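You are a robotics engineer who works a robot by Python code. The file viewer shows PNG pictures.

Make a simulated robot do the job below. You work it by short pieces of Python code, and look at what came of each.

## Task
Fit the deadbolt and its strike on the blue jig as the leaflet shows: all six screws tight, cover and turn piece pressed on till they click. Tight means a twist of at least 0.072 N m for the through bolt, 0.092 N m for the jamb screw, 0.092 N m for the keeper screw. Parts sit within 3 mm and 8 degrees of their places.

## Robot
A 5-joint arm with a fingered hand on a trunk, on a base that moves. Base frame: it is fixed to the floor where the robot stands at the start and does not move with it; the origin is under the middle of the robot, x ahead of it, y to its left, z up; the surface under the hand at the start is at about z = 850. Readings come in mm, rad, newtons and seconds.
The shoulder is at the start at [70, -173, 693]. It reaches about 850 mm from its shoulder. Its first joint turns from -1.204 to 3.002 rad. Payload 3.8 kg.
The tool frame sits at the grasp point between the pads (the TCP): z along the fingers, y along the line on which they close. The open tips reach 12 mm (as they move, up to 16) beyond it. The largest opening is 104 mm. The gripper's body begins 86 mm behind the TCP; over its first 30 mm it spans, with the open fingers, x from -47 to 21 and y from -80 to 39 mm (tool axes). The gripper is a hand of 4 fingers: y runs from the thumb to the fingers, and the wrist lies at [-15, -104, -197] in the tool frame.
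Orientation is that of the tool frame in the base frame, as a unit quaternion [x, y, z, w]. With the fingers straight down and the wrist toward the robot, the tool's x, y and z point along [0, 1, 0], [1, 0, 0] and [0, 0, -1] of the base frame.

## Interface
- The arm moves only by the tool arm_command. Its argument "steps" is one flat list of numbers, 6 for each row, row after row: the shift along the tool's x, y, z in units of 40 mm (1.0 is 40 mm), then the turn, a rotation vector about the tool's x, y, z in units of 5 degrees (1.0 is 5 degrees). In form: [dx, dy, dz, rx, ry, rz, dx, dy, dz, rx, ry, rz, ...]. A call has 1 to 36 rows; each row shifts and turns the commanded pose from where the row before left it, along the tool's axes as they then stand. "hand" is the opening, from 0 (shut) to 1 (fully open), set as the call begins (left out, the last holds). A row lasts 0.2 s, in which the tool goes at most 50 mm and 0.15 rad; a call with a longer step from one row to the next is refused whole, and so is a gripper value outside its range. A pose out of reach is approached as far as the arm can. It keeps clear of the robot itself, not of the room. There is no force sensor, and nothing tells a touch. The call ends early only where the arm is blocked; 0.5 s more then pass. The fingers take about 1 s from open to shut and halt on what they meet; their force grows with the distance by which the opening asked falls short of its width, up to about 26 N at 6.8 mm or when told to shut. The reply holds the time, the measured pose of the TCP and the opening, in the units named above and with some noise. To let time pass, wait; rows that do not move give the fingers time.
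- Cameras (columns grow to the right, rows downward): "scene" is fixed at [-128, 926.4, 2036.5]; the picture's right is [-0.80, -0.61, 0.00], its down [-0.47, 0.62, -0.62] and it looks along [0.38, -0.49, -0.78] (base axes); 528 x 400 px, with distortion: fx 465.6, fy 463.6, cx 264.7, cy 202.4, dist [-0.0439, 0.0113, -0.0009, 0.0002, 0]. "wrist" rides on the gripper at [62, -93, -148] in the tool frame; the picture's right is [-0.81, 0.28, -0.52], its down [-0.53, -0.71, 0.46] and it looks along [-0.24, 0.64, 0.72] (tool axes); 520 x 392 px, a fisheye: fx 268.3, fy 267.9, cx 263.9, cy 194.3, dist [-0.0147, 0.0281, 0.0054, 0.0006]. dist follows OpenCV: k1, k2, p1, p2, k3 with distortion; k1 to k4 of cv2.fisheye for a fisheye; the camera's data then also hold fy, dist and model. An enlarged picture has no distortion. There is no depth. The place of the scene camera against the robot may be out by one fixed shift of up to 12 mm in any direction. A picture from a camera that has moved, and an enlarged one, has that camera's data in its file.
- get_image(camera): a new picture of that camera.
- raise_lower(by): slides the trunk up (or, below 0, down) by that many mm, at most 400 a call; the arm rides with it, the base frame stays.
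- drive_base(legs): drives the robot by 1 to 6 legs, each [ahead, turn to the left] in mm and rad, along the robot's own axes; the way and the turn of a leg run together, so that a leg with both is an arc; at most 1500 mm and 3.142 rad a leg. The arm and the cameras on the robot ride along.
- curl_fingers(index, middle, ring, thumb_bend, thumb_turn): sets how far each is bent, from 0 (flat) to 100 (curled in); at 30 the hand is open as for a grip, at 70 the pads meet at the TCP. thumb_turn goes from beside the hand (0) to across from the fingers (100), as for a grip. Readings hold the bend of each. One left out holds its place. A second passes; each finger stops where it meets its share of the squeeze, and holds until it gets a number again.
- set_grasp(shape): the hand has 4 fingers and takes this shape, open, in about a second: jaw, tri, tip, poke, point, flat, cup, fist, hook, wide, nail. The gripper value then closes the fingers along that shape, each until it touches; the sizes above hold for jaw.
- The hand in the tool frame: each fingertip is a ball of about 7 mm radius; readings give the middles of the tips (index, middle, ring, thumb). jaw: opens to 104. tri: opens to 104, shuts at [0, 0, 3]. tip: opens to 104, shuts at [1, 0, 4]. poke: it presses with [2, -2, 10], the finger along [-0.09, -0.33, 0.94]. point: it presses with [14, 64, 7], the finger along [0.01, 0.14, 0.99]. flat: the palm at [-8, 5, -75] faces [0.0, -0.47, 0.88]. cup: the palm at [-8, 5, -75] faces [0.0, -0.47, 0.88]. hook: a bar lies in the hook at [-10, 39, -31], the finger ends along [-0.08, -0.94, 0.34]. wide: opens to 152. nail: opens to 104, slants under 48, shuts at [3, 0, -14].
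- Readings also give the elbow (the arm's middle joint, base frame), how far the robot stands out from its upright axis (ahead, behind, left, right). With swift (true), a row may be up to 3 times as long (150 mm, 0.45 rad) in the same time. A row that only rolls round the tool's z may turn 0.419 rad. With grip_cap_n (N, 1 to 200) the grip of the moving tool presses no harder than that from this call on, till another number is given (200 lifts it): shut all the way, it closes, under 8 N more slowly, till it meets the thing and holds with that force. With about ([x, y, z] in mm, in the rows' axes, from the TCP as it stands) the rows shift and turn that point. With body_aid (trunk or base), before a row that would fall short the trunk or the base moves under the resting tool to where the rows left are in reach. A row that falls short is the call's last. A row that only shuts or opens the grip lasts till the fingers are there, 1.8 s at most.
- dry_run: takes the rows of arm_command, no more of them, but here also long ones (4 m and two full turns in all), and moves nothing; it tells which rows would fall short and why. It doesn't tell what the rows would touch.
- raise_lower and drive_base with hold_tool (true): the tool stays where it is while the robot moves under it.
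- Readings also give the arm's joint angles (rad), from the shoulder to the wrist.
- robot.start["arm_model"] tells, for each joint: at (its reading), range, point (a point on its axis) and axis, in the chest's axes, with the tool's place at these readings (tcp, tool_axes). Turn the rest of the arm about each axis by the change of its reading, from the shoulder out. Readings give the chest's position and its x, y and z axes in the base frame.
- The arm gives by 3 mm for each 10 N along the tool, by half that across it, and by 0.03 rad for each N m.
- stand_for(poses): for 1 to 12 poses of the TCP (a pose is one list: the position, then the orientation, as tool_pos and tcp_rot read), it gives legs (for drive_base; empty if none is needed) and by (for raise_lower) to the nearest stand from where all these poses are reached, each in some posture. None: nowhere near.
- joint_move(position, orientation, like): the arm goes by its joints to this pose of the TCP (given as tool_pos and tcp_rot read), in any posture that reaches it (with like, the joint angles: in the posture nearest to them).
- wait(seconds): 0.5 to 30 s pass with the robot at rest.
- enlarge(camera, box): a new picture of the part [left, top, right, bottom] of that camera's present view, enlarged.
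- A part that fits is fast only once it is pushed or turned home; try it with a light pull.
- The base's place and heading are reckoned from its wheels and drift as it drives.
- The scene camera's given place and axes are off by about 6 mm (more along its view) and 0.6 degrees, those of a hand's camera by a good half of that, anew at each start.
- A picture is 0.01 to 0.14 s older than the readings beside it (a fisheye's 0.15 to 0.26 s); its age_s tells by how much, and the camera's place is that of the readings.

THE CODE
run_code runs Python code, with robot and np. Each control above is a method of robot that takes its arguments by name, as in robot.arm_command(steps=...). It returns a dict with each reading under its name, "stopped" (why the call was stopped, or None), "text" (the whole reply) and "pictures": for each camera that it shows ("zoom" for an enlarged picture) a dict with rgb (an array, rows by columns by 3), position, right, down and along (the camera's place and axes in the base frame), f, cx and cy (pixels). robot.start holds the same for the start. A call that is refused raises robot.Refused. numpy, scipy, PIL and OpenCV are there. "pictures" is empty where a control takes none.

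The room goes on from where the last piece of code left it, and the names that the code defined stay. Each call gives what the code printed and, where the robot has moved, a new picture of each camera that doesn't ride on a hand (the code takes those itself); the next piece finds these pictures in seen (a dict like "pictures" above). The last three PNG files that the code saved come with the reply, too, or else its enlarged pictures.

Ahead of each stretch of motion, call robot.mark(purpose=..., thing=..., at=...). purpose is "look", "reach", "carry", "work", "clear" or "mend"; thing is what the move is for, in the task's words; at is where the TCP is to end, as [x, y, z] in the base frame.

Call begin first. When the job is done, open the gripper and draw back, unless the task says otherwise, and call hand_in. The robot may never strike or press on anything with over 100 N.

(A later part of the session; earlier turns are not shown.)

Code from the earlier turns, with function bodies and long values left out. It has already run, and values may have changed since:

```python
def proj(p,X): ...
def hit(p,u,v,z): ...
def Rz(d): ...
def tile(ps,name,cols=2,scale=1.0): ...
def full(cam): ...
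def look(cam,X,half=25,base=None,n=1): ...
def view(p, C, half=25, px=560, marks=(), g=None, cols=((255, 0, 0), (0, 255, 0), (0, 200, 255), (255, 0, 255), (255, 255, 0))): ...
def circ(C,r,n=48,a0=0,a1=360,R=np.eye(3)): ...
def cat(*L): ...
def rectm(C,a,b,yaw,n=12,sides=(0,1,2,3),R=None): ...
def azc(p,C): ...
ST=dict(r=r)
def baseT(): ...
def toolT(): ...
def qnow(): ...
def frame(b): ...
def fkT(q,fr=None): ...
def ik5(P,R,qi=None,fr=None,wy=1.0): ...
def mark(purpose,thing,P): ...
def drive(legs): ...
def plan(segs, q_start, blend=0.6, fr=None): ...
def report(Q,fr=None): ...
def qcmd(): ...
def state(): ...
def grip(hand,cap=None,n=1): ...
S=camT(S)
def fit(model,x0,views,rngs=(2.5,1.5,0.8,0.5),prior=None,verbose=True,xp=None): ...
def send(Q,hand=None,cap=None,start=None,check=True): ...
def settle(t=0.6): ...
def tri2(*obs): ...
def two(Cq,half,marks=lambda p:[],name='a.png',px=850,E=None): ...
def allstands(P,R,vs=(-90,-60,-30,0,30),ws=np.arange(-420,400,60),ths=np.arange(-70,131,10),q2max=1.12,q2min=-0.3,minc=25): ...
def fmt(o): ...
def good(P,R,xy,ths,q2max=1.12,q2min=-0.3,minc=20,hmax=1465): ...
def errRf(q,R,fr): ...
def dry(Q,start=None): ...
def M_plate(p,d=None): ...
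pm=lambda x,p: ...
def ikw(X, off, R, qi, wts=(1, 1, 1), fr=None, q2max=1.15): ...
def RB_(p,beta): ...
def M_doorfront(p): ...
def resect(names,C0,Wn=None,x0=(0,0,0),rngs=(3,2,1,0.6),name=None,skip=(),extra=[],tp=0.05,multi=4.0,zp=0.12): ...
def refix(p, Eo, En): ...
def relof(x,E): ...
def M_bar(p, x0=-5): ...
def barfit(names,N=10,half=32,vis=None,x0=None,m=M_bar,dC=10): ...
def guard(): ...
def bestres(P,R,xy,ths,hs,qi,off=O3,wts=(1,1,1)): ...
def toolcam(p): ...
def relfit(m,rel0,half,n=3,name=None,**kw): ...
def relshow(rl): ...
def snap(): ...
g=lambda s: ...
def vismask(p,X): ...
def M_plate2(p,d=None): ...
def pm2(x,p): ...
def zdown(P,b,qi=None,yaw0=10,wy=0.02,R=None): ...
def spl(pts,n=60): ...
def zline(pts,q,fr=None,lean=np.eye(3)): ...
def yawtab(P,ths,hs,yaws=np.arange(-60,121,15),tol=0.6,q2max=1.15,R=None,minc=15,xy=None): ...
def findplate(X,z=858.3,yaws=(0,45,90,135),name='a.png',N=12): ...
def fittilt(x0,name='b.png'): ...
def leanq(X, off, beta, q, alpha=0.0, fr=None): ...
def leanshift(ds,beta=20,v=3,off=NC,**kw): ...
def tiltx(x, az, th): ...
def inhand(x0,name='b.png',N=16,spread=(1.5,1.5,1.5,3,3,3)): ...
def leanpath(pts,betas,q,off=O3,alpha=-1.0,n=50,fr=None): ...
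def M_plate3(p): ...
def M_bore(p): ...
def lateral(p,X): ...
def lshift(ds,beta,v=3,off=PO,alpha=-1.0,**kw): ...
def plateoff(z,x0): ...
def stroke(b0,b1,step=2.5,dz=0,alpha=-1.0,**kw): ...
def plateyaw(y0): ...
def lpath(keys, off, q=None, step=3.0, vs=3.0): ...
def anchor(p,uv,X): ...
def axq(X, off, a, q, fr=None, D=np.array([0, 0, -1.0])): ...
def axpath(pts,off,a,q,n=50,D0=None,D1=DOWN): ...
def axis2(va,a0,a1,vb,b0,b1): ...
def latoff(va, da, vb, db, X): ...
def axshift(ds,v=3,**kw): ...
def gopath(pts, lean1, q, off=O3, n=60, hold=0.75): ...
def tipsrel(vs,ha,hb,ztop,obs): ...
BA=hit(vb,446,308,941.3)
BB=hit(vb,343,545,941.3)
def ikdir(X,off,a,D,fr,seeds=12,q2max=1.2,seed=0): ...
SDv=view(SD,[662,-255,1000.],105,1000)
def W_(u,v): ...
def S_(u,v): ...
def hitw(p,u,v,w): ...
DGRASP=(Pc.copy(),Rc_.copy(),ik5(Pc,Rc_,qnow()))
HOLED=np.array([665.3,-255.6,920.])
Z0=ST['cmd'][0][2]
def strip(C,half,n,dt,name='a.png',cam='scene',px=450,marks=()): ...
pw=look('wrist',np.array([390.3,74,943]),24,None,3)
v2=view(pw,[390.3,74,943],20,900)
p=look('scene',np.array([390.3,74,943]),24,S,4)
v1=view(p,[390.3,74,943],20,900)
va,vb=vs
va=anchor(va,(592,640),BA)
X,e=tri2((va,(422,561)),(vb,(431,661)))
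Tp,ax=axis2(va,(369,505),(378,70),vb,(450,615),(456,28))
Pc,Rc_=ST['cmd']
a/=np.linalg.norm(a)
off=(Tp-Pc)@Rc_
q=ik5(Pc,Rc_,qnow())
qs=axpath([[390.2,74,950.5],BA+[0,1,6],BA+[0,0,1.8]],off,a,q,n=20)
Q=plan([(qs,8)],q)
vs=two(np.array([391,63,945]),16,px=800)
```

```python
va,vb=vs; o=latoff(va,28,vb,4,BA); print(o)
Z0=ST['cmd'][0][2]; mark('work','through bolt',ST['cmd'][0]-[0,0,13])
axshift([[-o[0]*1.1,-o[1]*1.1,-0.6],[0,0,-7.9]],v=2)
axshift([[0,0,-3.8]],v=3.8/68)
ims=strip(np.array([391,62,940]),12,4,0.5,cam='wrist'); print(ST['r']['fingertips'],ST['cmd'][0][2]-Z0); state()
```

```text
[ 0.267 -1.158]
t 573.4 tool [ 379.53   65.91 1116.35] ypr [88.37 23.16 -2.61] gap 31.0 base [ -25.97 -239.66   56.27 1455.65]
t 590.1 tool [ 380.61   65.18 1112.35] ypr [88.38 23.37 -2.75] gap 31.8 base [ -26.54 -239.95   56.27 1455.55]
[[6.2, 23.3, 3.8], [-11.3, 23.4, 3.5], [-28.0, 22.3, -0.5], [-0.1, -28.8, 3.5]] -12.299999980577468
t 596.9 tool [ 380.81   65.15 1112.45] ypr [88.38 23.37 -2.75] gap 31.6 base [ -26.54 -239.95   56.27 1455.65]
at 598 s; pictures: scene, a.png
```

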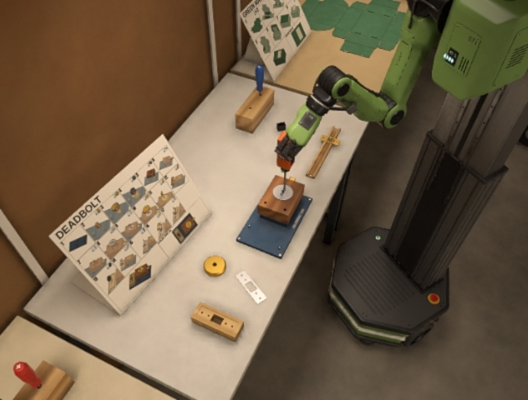

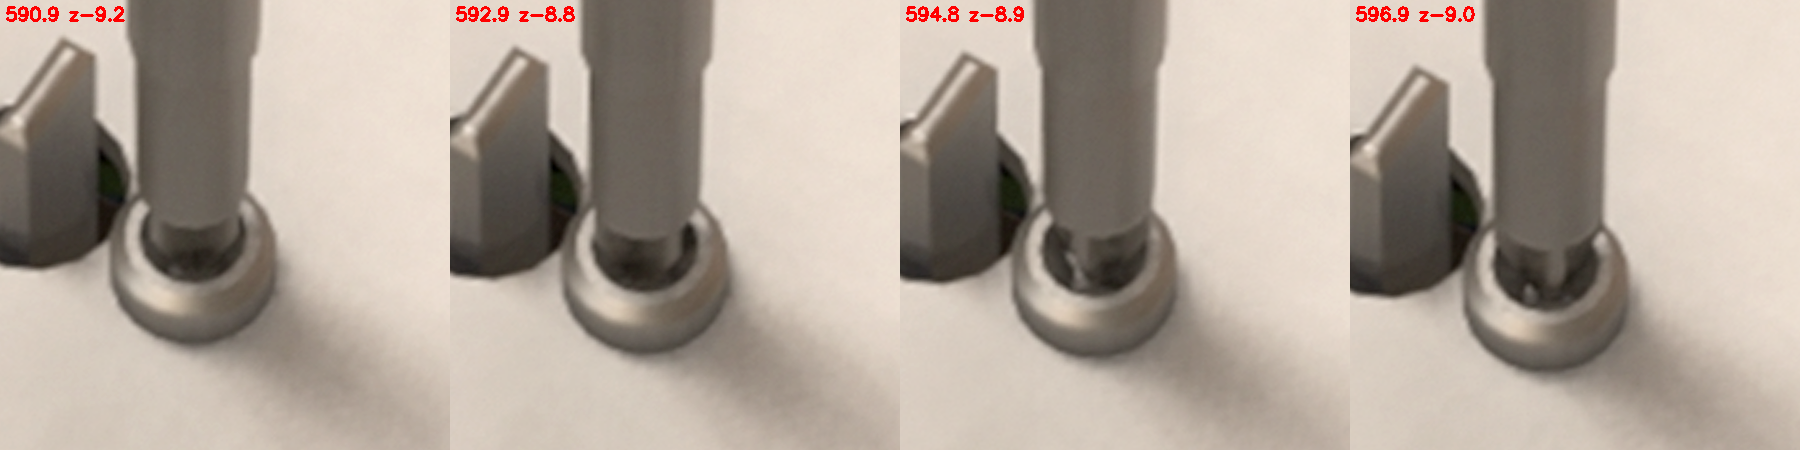

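```python
axshift([[0,0,-2.7]],v=3)
ims=strip(np.array([391,62,940]),9,2,0.5,cam='wrist',px=600)
mark('carry','power driver',ST['cmd'][0]+[0,0,30])
axshift([[0,0,8],[0,0,22]],v=10); settle(0.5)
v3=view(look('wrist',np.array([391,62,940]),12,None,2),[391,62,940],9,600); tile(ims+[v3],'b.png',3)
vs=two(np.array([390.5,72,965]),42,px=900)
```

```text
t 600.9 tool [ 380.57   65.5  1111.05] ypr [88.38 23.38 -2.64] gap 31.5 base [ -26.95 -238.44   56.27 1456.35]
t 606.9 tool [ 381.69   64.97 1133.55] ypr [88.37 22.99 -3.16] gap 30.2 base [ -25.85 -238.56   56.27 1456.25]
at 607 s; pictures: scene, b.png, a.png
```

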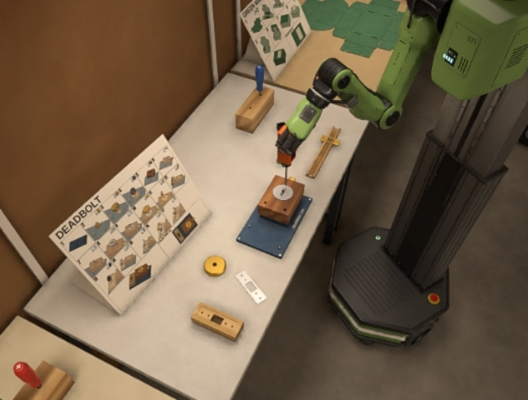

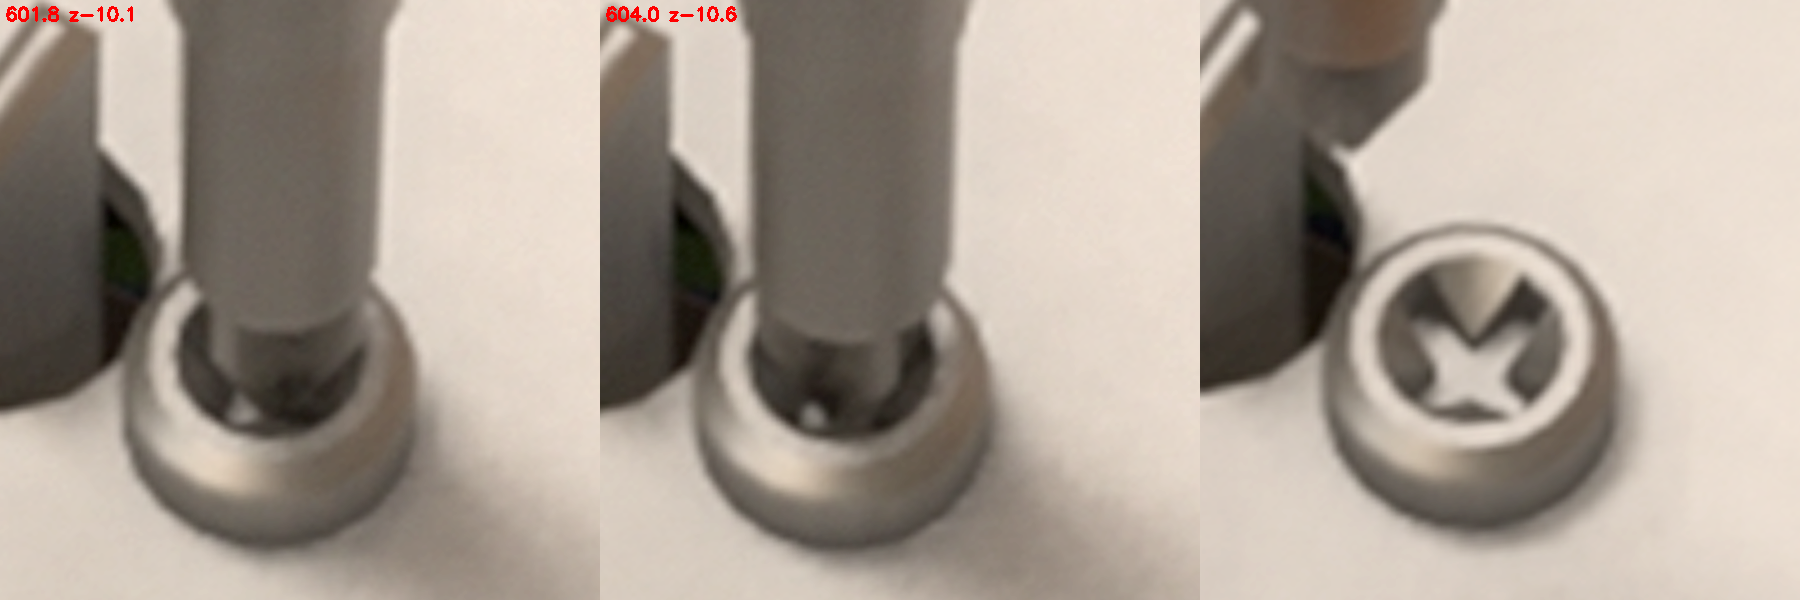

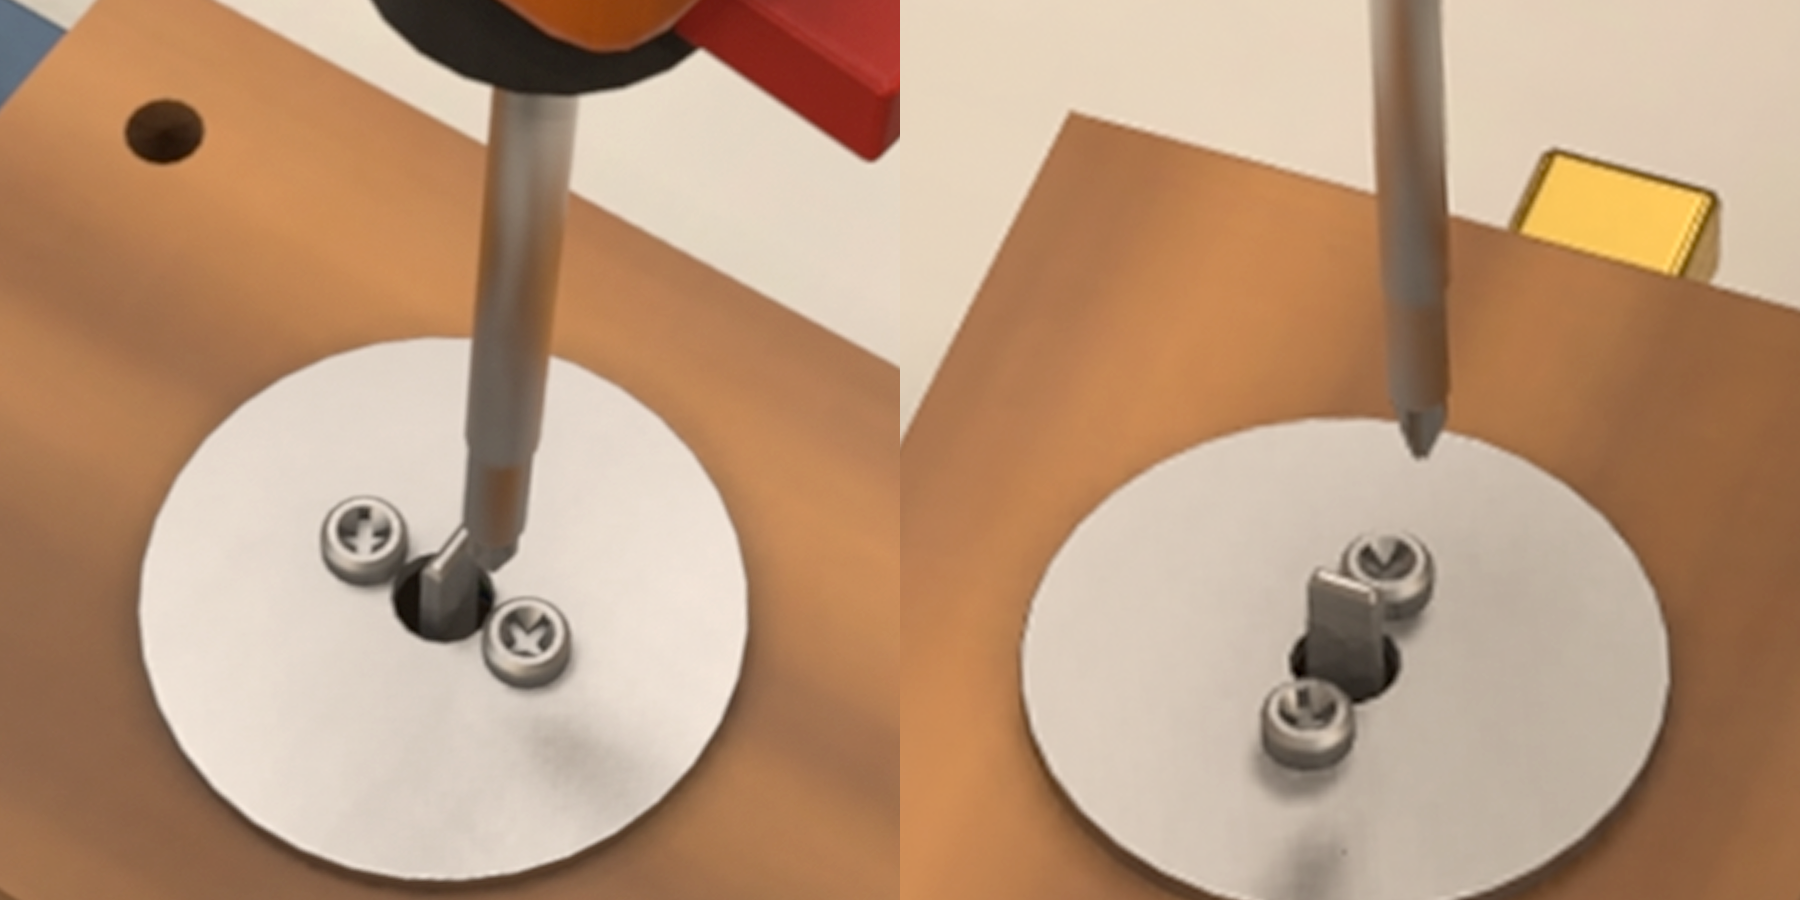

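```python
va,vb=vs; BA2=hit(vb,488,562,937.7); BB2=hit(vb,409,710,937.7); print(BA2,BB2); va=anchor(va,(527,633),BA2); print(proj(va,BB2))
Tp,ax=axis2(va,(494,567),(536,92),vb,(522,455),(505,2))
Pc,Rc_=ST['cmd']; print(ax@Rc_,(Tp-Pc)@Rc_,a,off)
a=ax@Rc_; off=(Tp-Pc)@Rc_; b=baseT()
for th in (44,46,48,50):
    fr=frame([b[0],b[1],th,b[3]]); s=''
    for nm,X in (('stand+10',HOLED+[0,0,10]),('stand',HOLED-[0,0,65])):
        q_=axq(X,off,a,DGRASP[2],fr); P_,R_=fkT(q_,fr); s+=f' |{nm} yaw{np.degrees(np.arctan2(R_[1,1],R_[0,1])):.0f} {q_.round(2)} e{np.linalg.norm(P_+R_@off-X):.1f}'
    print(th,s)
```

```text
[390.497  61.757 937.7  ] [390.918  81.599 937.7  ]
[[364.73  531.837]]
tip [386.53  63.32 956.53] [0.01 0.01] dir [-0.036  0.014 -0.999]
[0.433 0.054 0.9  ] [ 65.906   4.782 167.536] [0.4   0.041 0.916] [ 61.27    4.191 167.879]
44  |stand+10 yaw11 [ 0.33  0.64  1.67 -1.64  0.31] e0.0 |stand yaw19 [ 0.21  0.6   1.57 -1.37  0.27] e0.0
46  |stand+10 yaw6 [ 0.32  0.68  1.65 -1.69  0.4 ] e0.0 |stand yaw15 [ 0.2   0.63  1.56 -1.41  0.36] e0.0
48  |stand+10 yaw1 [ 0.32  0.71  1.62 -1.74  0.51] e0.0 |stand yaw10 [ 0.19  0.67  1.55 -1.46  0.46] e0.0
50  |stand+10 yaw-7 [ 0.32  0.74  1.57 -1.79  0.61] e0.0 |stand yaw5 [ 0.18  0.7   1.52 -1.51  0.57] e0.0
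at 607 s; pictures: none, as the robot has not moved
```

```python
mark('carry','power driver',DGRASP[0]+[0,0,80])
drive([(0,-6.2)]); q=qcmd(); Pc,Rc_=ST['cmd']; print(Pc+Rc_@off)
qs=axpath([[470,-35,966],[570,-150,962],[650,-238,945],HOLED+[1.5,1.5,14]],off,a,q); Q=plan([(qs,36)],q); report(Q)
send(Q); settle(0.5)
Wn=full('wrist'); pw=look('wrist',np.array([665,-255,950.]),50,Wn,2); vw=view(pw,[665,-255,950],45,900)
ps=look('scene',np.array([665,-255,950.]),50,S,4); vsn=view(ps,[665,-255,950],45,900); vs=[vw,vsn]; tile(vs,'a.png',2)
```

```text
base [ -24.752 -239.187   50.138 1456.25 ]
[417.513  15.455 953.205]
rows 17 clear (84, 'drv') end [ 673.2 -241.4 1113.5] [ -5.93  -5.63 -24.37] [ 0.33  0.75  1.58 -1.81  0.61]
t 612.8 tool [ 673.78 -241.7  1113.15] ypr [ -5.76  -5.67 -24.61] gap 30.0 base [ -23.52 -238.11   50.14 1455.95]
at 613 s; pictures: scene, a.png
```

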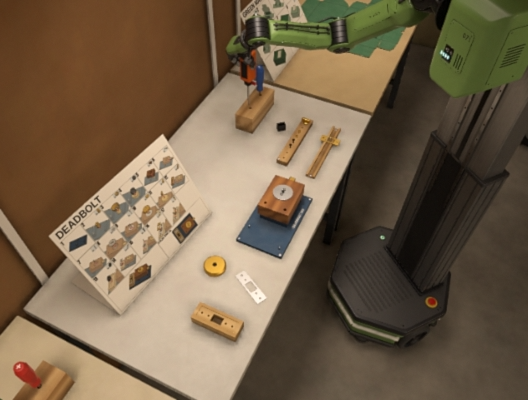

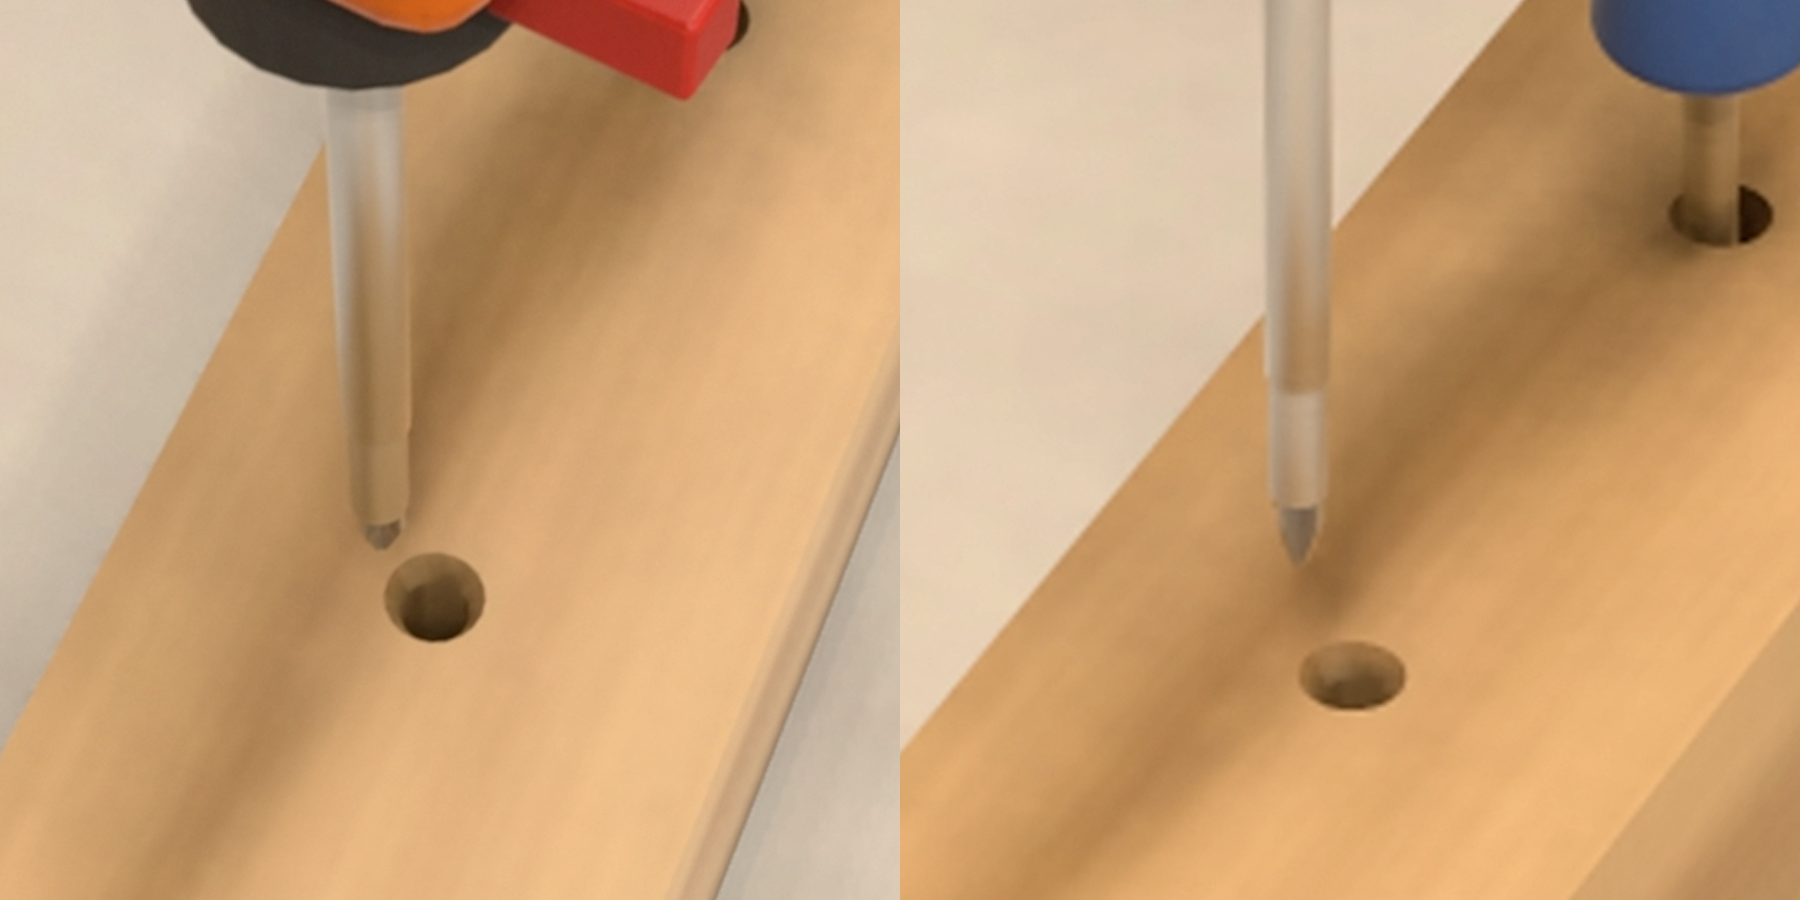

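```python
va,vb=vs; HOLED=hit(vb,453,675,920); print(HOLED); va=anchor(va,(435,597),HOLED)
Tp,e=tri2((va,(381,545)),(vb,(399,563))); print(Tp,e,hit(va,381,545,933),hit(vb,399,563,933))
Pc,Rc_=ST['cmd']; print(Pc+Rc_@off); off=(Tp-Pc)@Rc_; print(off)
d=HOLED-Tp
axshift([[d[0],d[1],d[2]+3]],v=4); settle(0.5)
Wn=full('wrist'); pw=look('wrist',np.array([665,-255,930.]),25,Wn,2); vw=view(pw,[665,-255,930],22,700)
ps=look('scene',np.array([665,-255,930.]),25,S,4); vsn=view(ps,[665,-255,930],22,700); vs=[vw,vsn]; tile(vs,'a.png',2)
```

```text
[ 665.079 -255.936  920.   ]
[ 669.268 -251.895  936.011] [np.float64(0.13763252540065601), np.float64(0.13763252540054302)] [ 670.054 -253.302  933.   ] [ 670.834 -255.248  933.   ]
[ 666.8 -254.1  934. ]
[ 67.214   6.868 164.546]
t 614.5 tool [ 669.54 -245.04 1099.15] ypr [ -7.17  -6.4  -24.17] gap 29.8 base [ -23.42 -238.13   50.14 1455.95]
at 615 s; pictures: scene, a.png
```

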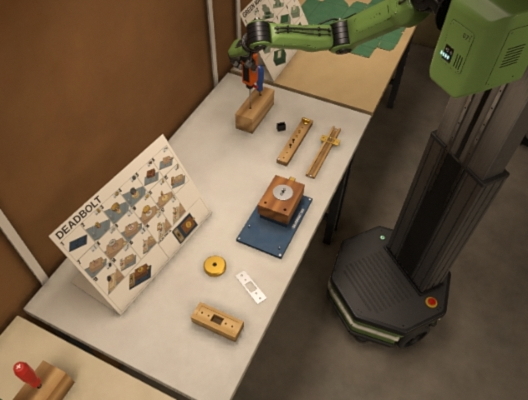

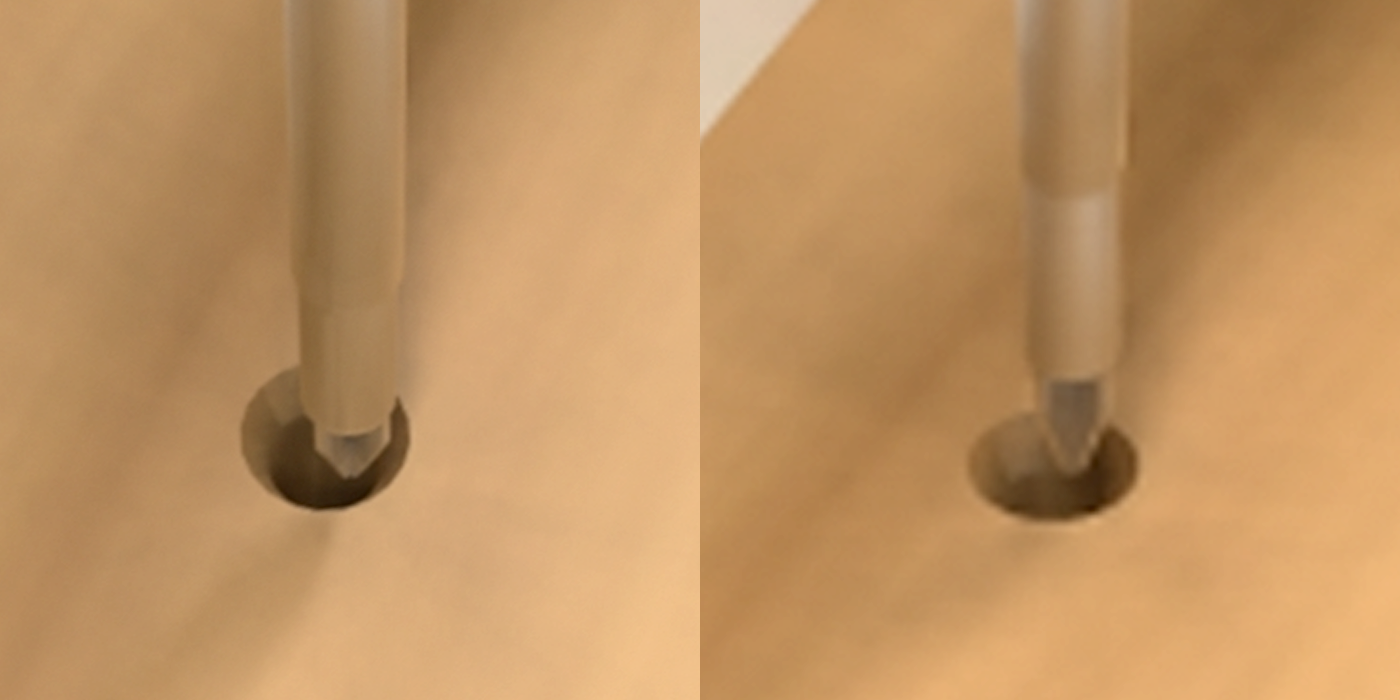

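```python
va,vb=vs; va=anchor(va,(325,436),HOLED)
Tp,e=tri2((va,(349,472)),(vb,(372,468))); print(Tp-HOLED,e); d=HOLED-Tp
axshift([[d[0],d[1],-2],[0,0,-8],[0,0,-45],[0,0,d[2]-64+55]],v=9); settle(0.5); print(ST['cmd'][0],ST['r']['fingertips'])
ps=look('scene',np.array([662,-255,1000.]),100,S,4); vsn=view(ps,[662,-255,1000.],105,1000); tile([vsn,SDv],'a.png',2,0.9)
```

```text
[-3.061  3.49   3.342] [np.float64(0.08605146237781942), np.float64(0.08605146237753679)]
t 617.1 tool [ 671.45 -246.23 1033.25] ypr [  2.17  -2.2  -24.65] gap 29.9 base [ -24.28 -238.36   50.14 1456.45]
[ 670.483 -248.514 1033.185] [[5.9, 23.0, 4.4], [-11.3, 23.2, 3.6], [-28.3, 21.4, 0.3], [-0.4, -27.7, 3.2]]
at 618 s; pictures: scene, a.png
```

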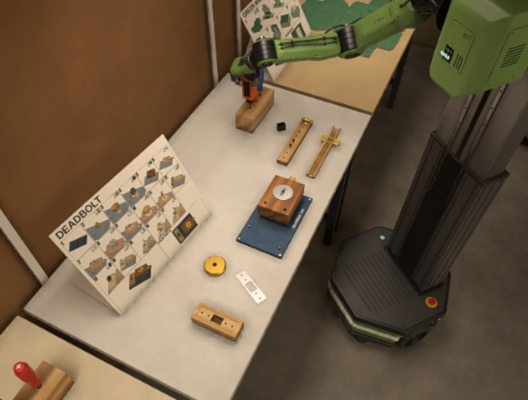

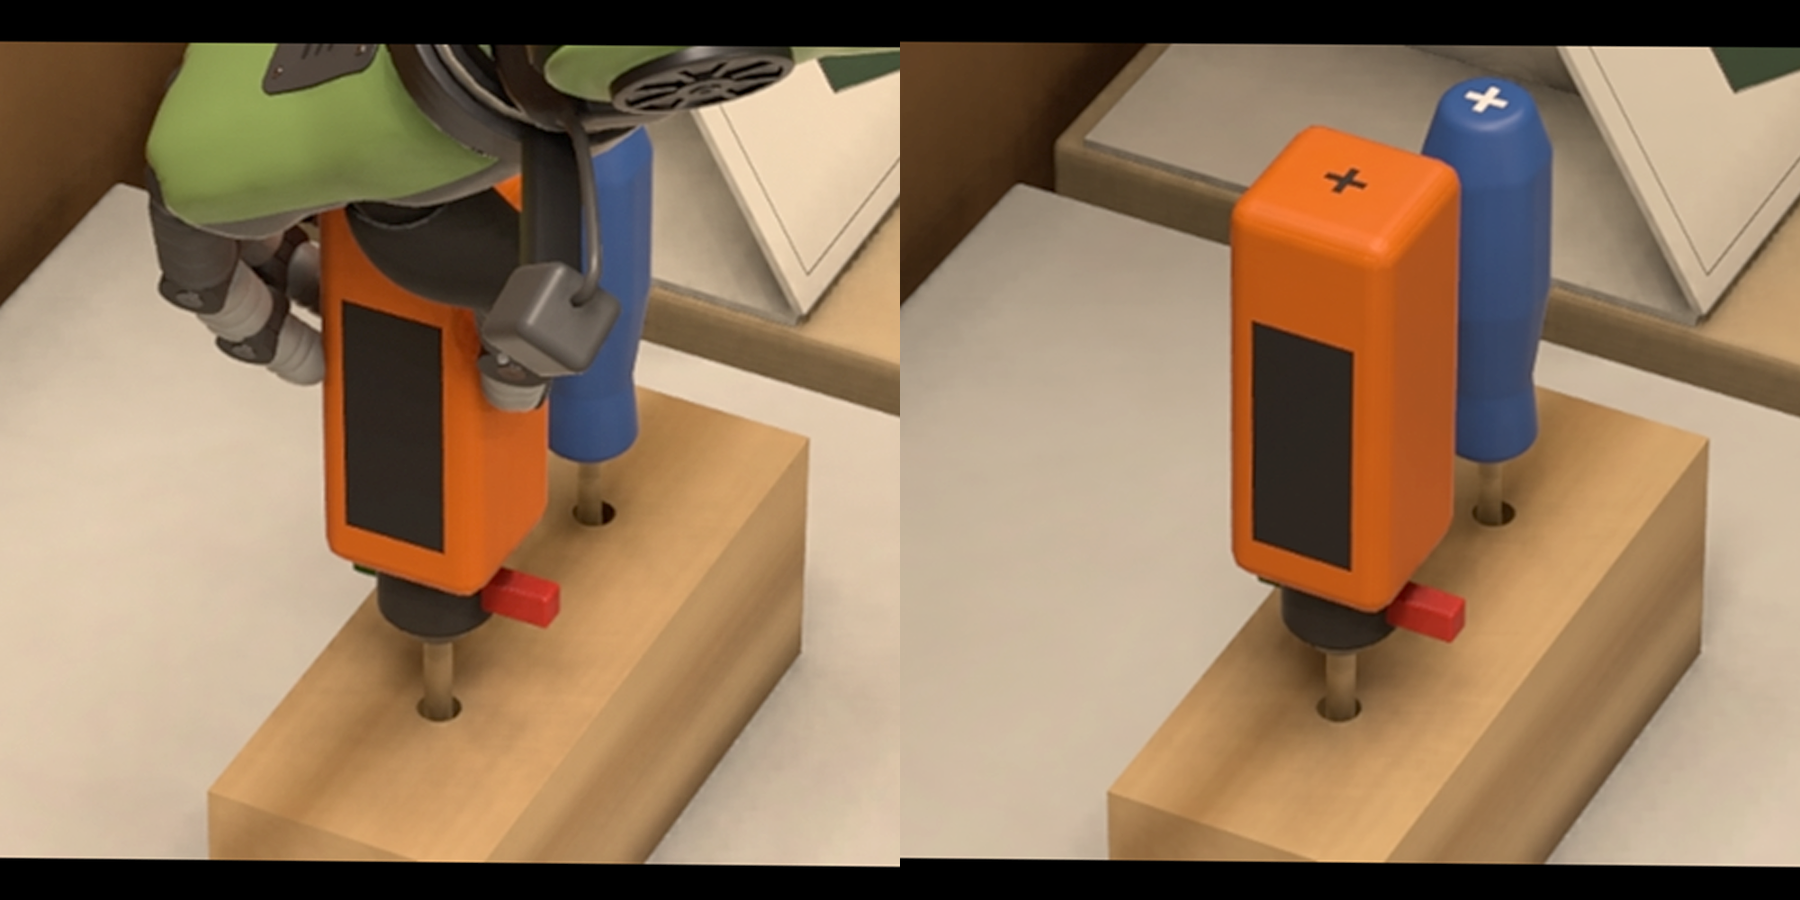

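```python
axshift([[-1.5,1.5,-4.0]],v=2.5)
mark('clear','power driver',ST['cmd'][0]+[0,55,45])
grip(66/104); settle(0.5)
ims=[]
for C,h in (([480,352,858],45),([387,506,866],85),([357,367,851],70)):
    p=look('scene',np.array(C,float),h*1.15,S,6); ims.append(view(p,C,h,620))
VC,VJ,VR=ims; tile(ims,'a.png',3)
ps=look('scene',np.array([662,-255,1000.]),100,S,4); vsn=view(ps,[662,-255,1000.],105,1000); tile([vsn,SDv],'b.png',2,0.7)
```

```text
t 618.4 tool [ 667.66 -246.3  1031.95] ypr [  4.09  -1.17 -25.01] gap 30.1 base [ -26.67 -238.6    50.13 1456.25]
t 620.1 tool [ 669.45 -247.57 1027.55] ypr [  4.09  -1.48 -24.99] gap 64.4 base [ -23.93 -238.64   50.13 1456.05]
[[6.2, 40.4, 4.6], [-11.2, 39.7, 3.2], [-27.4, 39.6, -0.1], [-0.4, -42.3, 2.4]] [45.0, 45.0, 45.0, 46.0, 99.0]
at 621 s; pictures: scene, a.png, b.png
```

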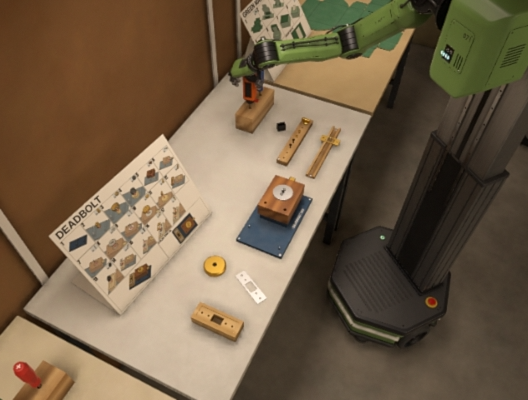

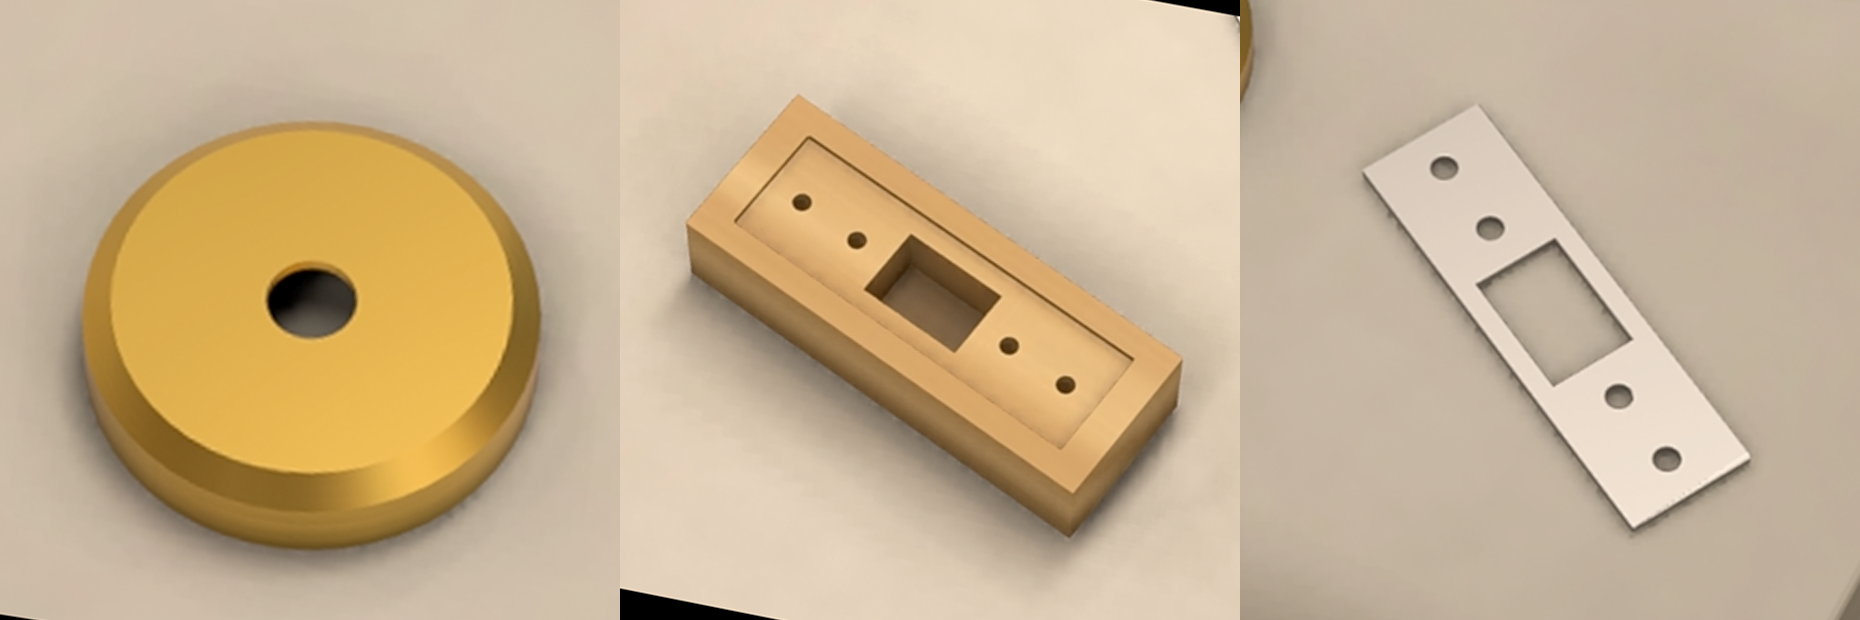

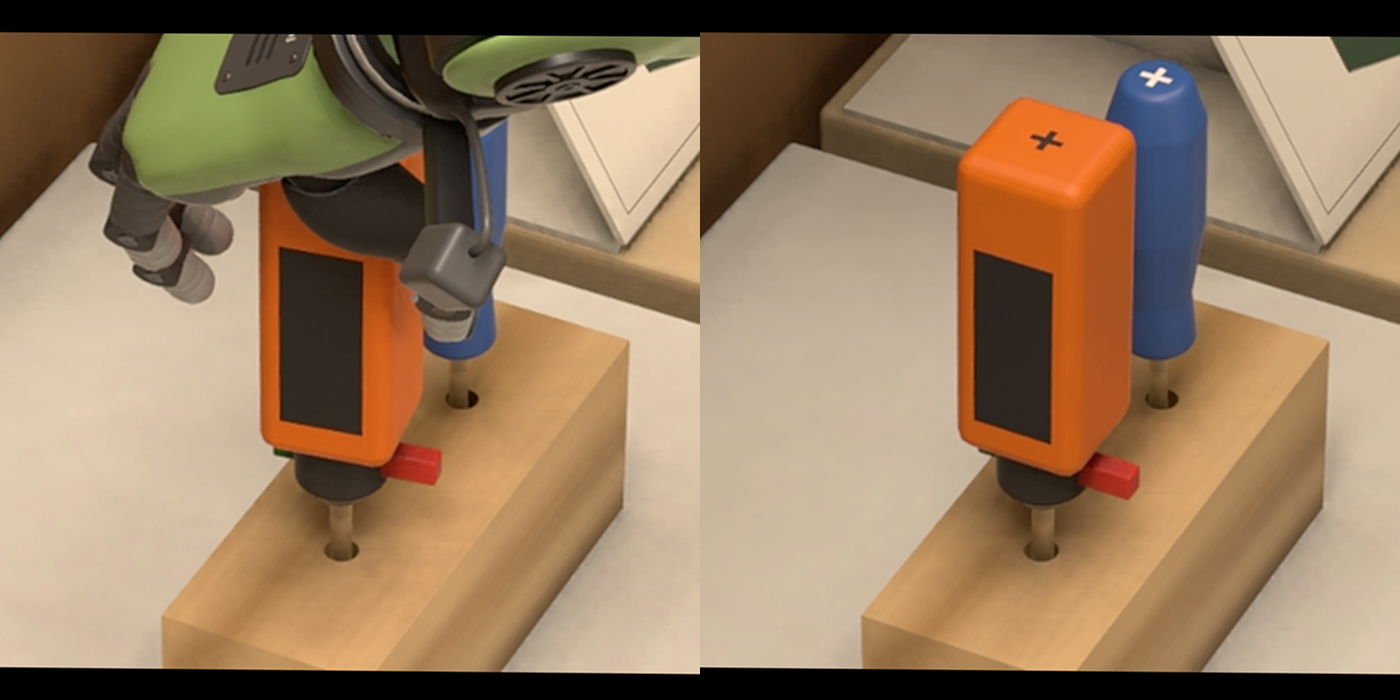

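```python
pc=look('scene',np.array([480,352,858.]),48,S,8)
def mcov(x,p):
    cx,cy,r,h1,h2,r2,r3=x; az=azc(p,np.array([cx,cy,850]))
    return cat(circ([cx,cy,850],r,30,az-70,az+70),circ([cx,cy,850+h1],r,50,az-180,az+180),circ([cx,cy,850+h2],r2,50),circ([cx,cy,850+h2],r3,24))
print(hit(VC,312,548,850),hit(VC,311,300,863.5))
xc=fit(mcov,[480,352,33,9.5,13.5,29.2,6.5],[pc],(2.5,1.5,0.8,0.5))
tile([view(pc,[480,352,858],42,900,marks=[mcov(xc,pc)[0]])],'a.png',1)
```

```text
[459.02  380.473 850.   ] [478.792 353.305 863.5  ]
fit [478.46 353.97  33.11  10.89  14.95  28.98   6.5 ] med 0.026
at 621 s; pictures: a.png
```

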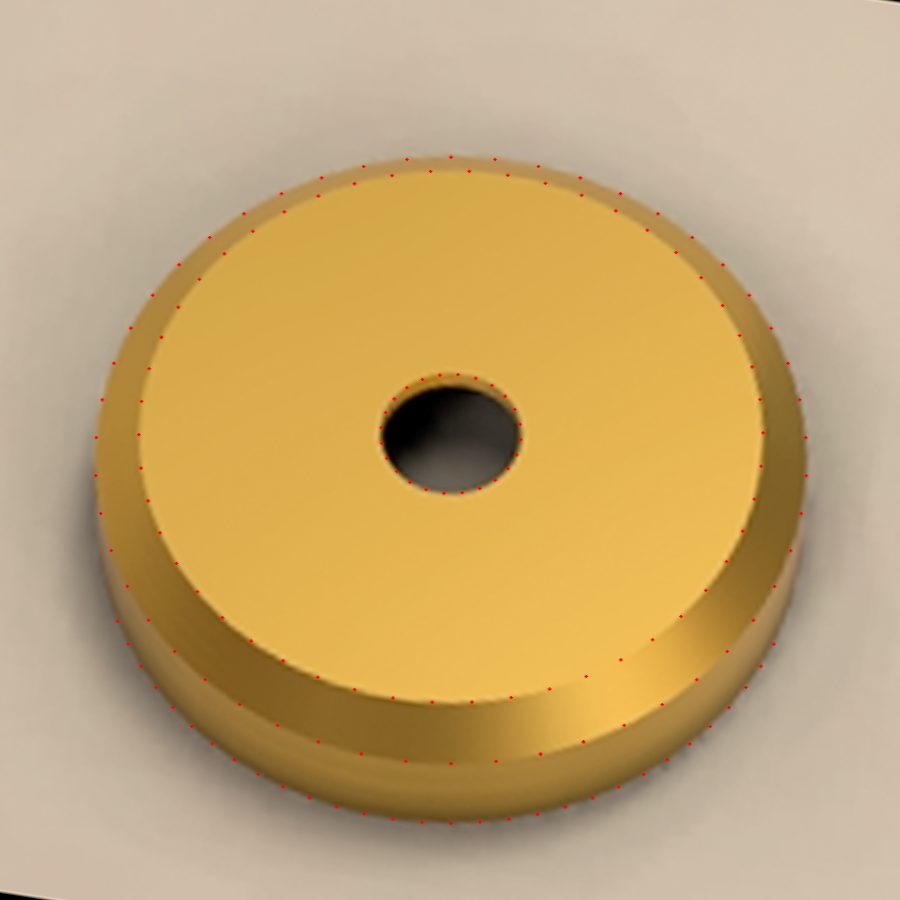

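```python
COV=np.array([478.46,353.97,850.])
pj=look('scene',np.array([387,506,866.]),90,S,8); pr=look('scene',np.array([357,367,851.]),72,S,8)
def J_(u,v): return (u-620,v)
def R_(u,v): return (u-1240,v)
b0,b1,b2=[hit(VJ,*J_(*x),850) for x in ((692,274),(1070,538),(1178,405))]; print(b0,b1,b2,np.linalg.norm(b1-b0),np.linalg.norm(b2-b1))
for h in (28,30,32): print(h,[hit(VJ,*J_(*x),850+h).round(1)[:2] for x in ((688,221),(1073,492),(1183,359),(798,95))])
def mj(x,p):
    cx,cy,yaw,L_,W,h,rl,rw,rd,pl,pw_,h1,h2,hr=x; C=np.array([cx,cy,850+h]); R=Rz(yaw); s=np.sign(R.T@(p['position']-C))
    o=[rectm(C,L_,W,yaw,16),rectm(C,rl,rw,yaw,14),rectm(C-[0,0,rd],pl,pw_,yaw,8)]+[circ(C-[0,0,rd]+R@[k,0,0],hr,14) for k in (h1,-h1,h2,-h2)]
    o+=[rectm(C-[0,0,h],L_,W,yaw,14,sides=(0 if s[0]>0 else 2,1 if s[1]>0 else 3))]
    return cat(*o)
t=np.array([hit(VJ,*J_(*x),880) for x in ((688,221),(1073,492),(1183,359),(798,95))]); c=t.mean(0); d=t[0]-t[1]
xj=fit(mj,[c[0],c[1],np.degrees(np.arctan2(d[1],d[0])),np.linalg.norm(d),np.linalg.norm(t[2]-t[1]),30,111,32,2,31,21,26,45,2.6],[pj],(2.5,1.5,0.8,0.5))
def mr(x,p):
    cx,cy,yaw,L_,W,pl,pw_,h1,h2,hr=x; C=np.array([cx,cy,852]); R=Rz(yaw)
    return cat(rectm(C,L_,W,yaw,16),rectm(C,pl,pw_,yaw,8),*[circ(C+R@[k,0,0],hr,14) for k in (h1,-h1,h2,-h2)])
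t=np.array([hit(VR,*R_(*x),852) for x in ((1443,167),(1667,459))]); d=t[0]-t[1]
xr=fit(mr,[*t.mean(0)[:2],np.degrees(np.arctan2(d[1],d[0])),110,30,31,21,26,45,3.1],[pr],(2.5,1.5,0.8,0.5))
tile([view(pj,[387,506,868],80,950,marks=[mj(xj,pj)[0]]),view(pr,[357,367,851],62,950,marks=[mr(xr,pr)[0]])],'a.png',2)
```

```text
[450.783 531.64  850.   ] [319.606 531.335 850.   ] [319.525 481.614 850.   ] 131.17754004786 49.72136870453535
28 [array([452.4, 529.3]), array([320.7, 529.8]), array([320.3, 480.6]), array([452.4, 480.4])]
30 [array([451.7, 530. ]), array([320.2, 530.5]), array([319.8, 481.4]), array([451.7, 481.2])]
32 [array([451. , 530.7]), array([319.8, 531.2]), array([319.4, 482.2]), array([451., 482.])]
fit [385.56 506.51  -0.01 131.88  49.78  31.92 112.01  33.63   2.02  31.17  21.18  26.01  44.99   2.53] med 0.033
fit [355.67 367.67 -28.55 110.12  31.56  31.59  21.81  25.98  45.02   3.17] med 0.034
at 621 s; pictures: a.png
```

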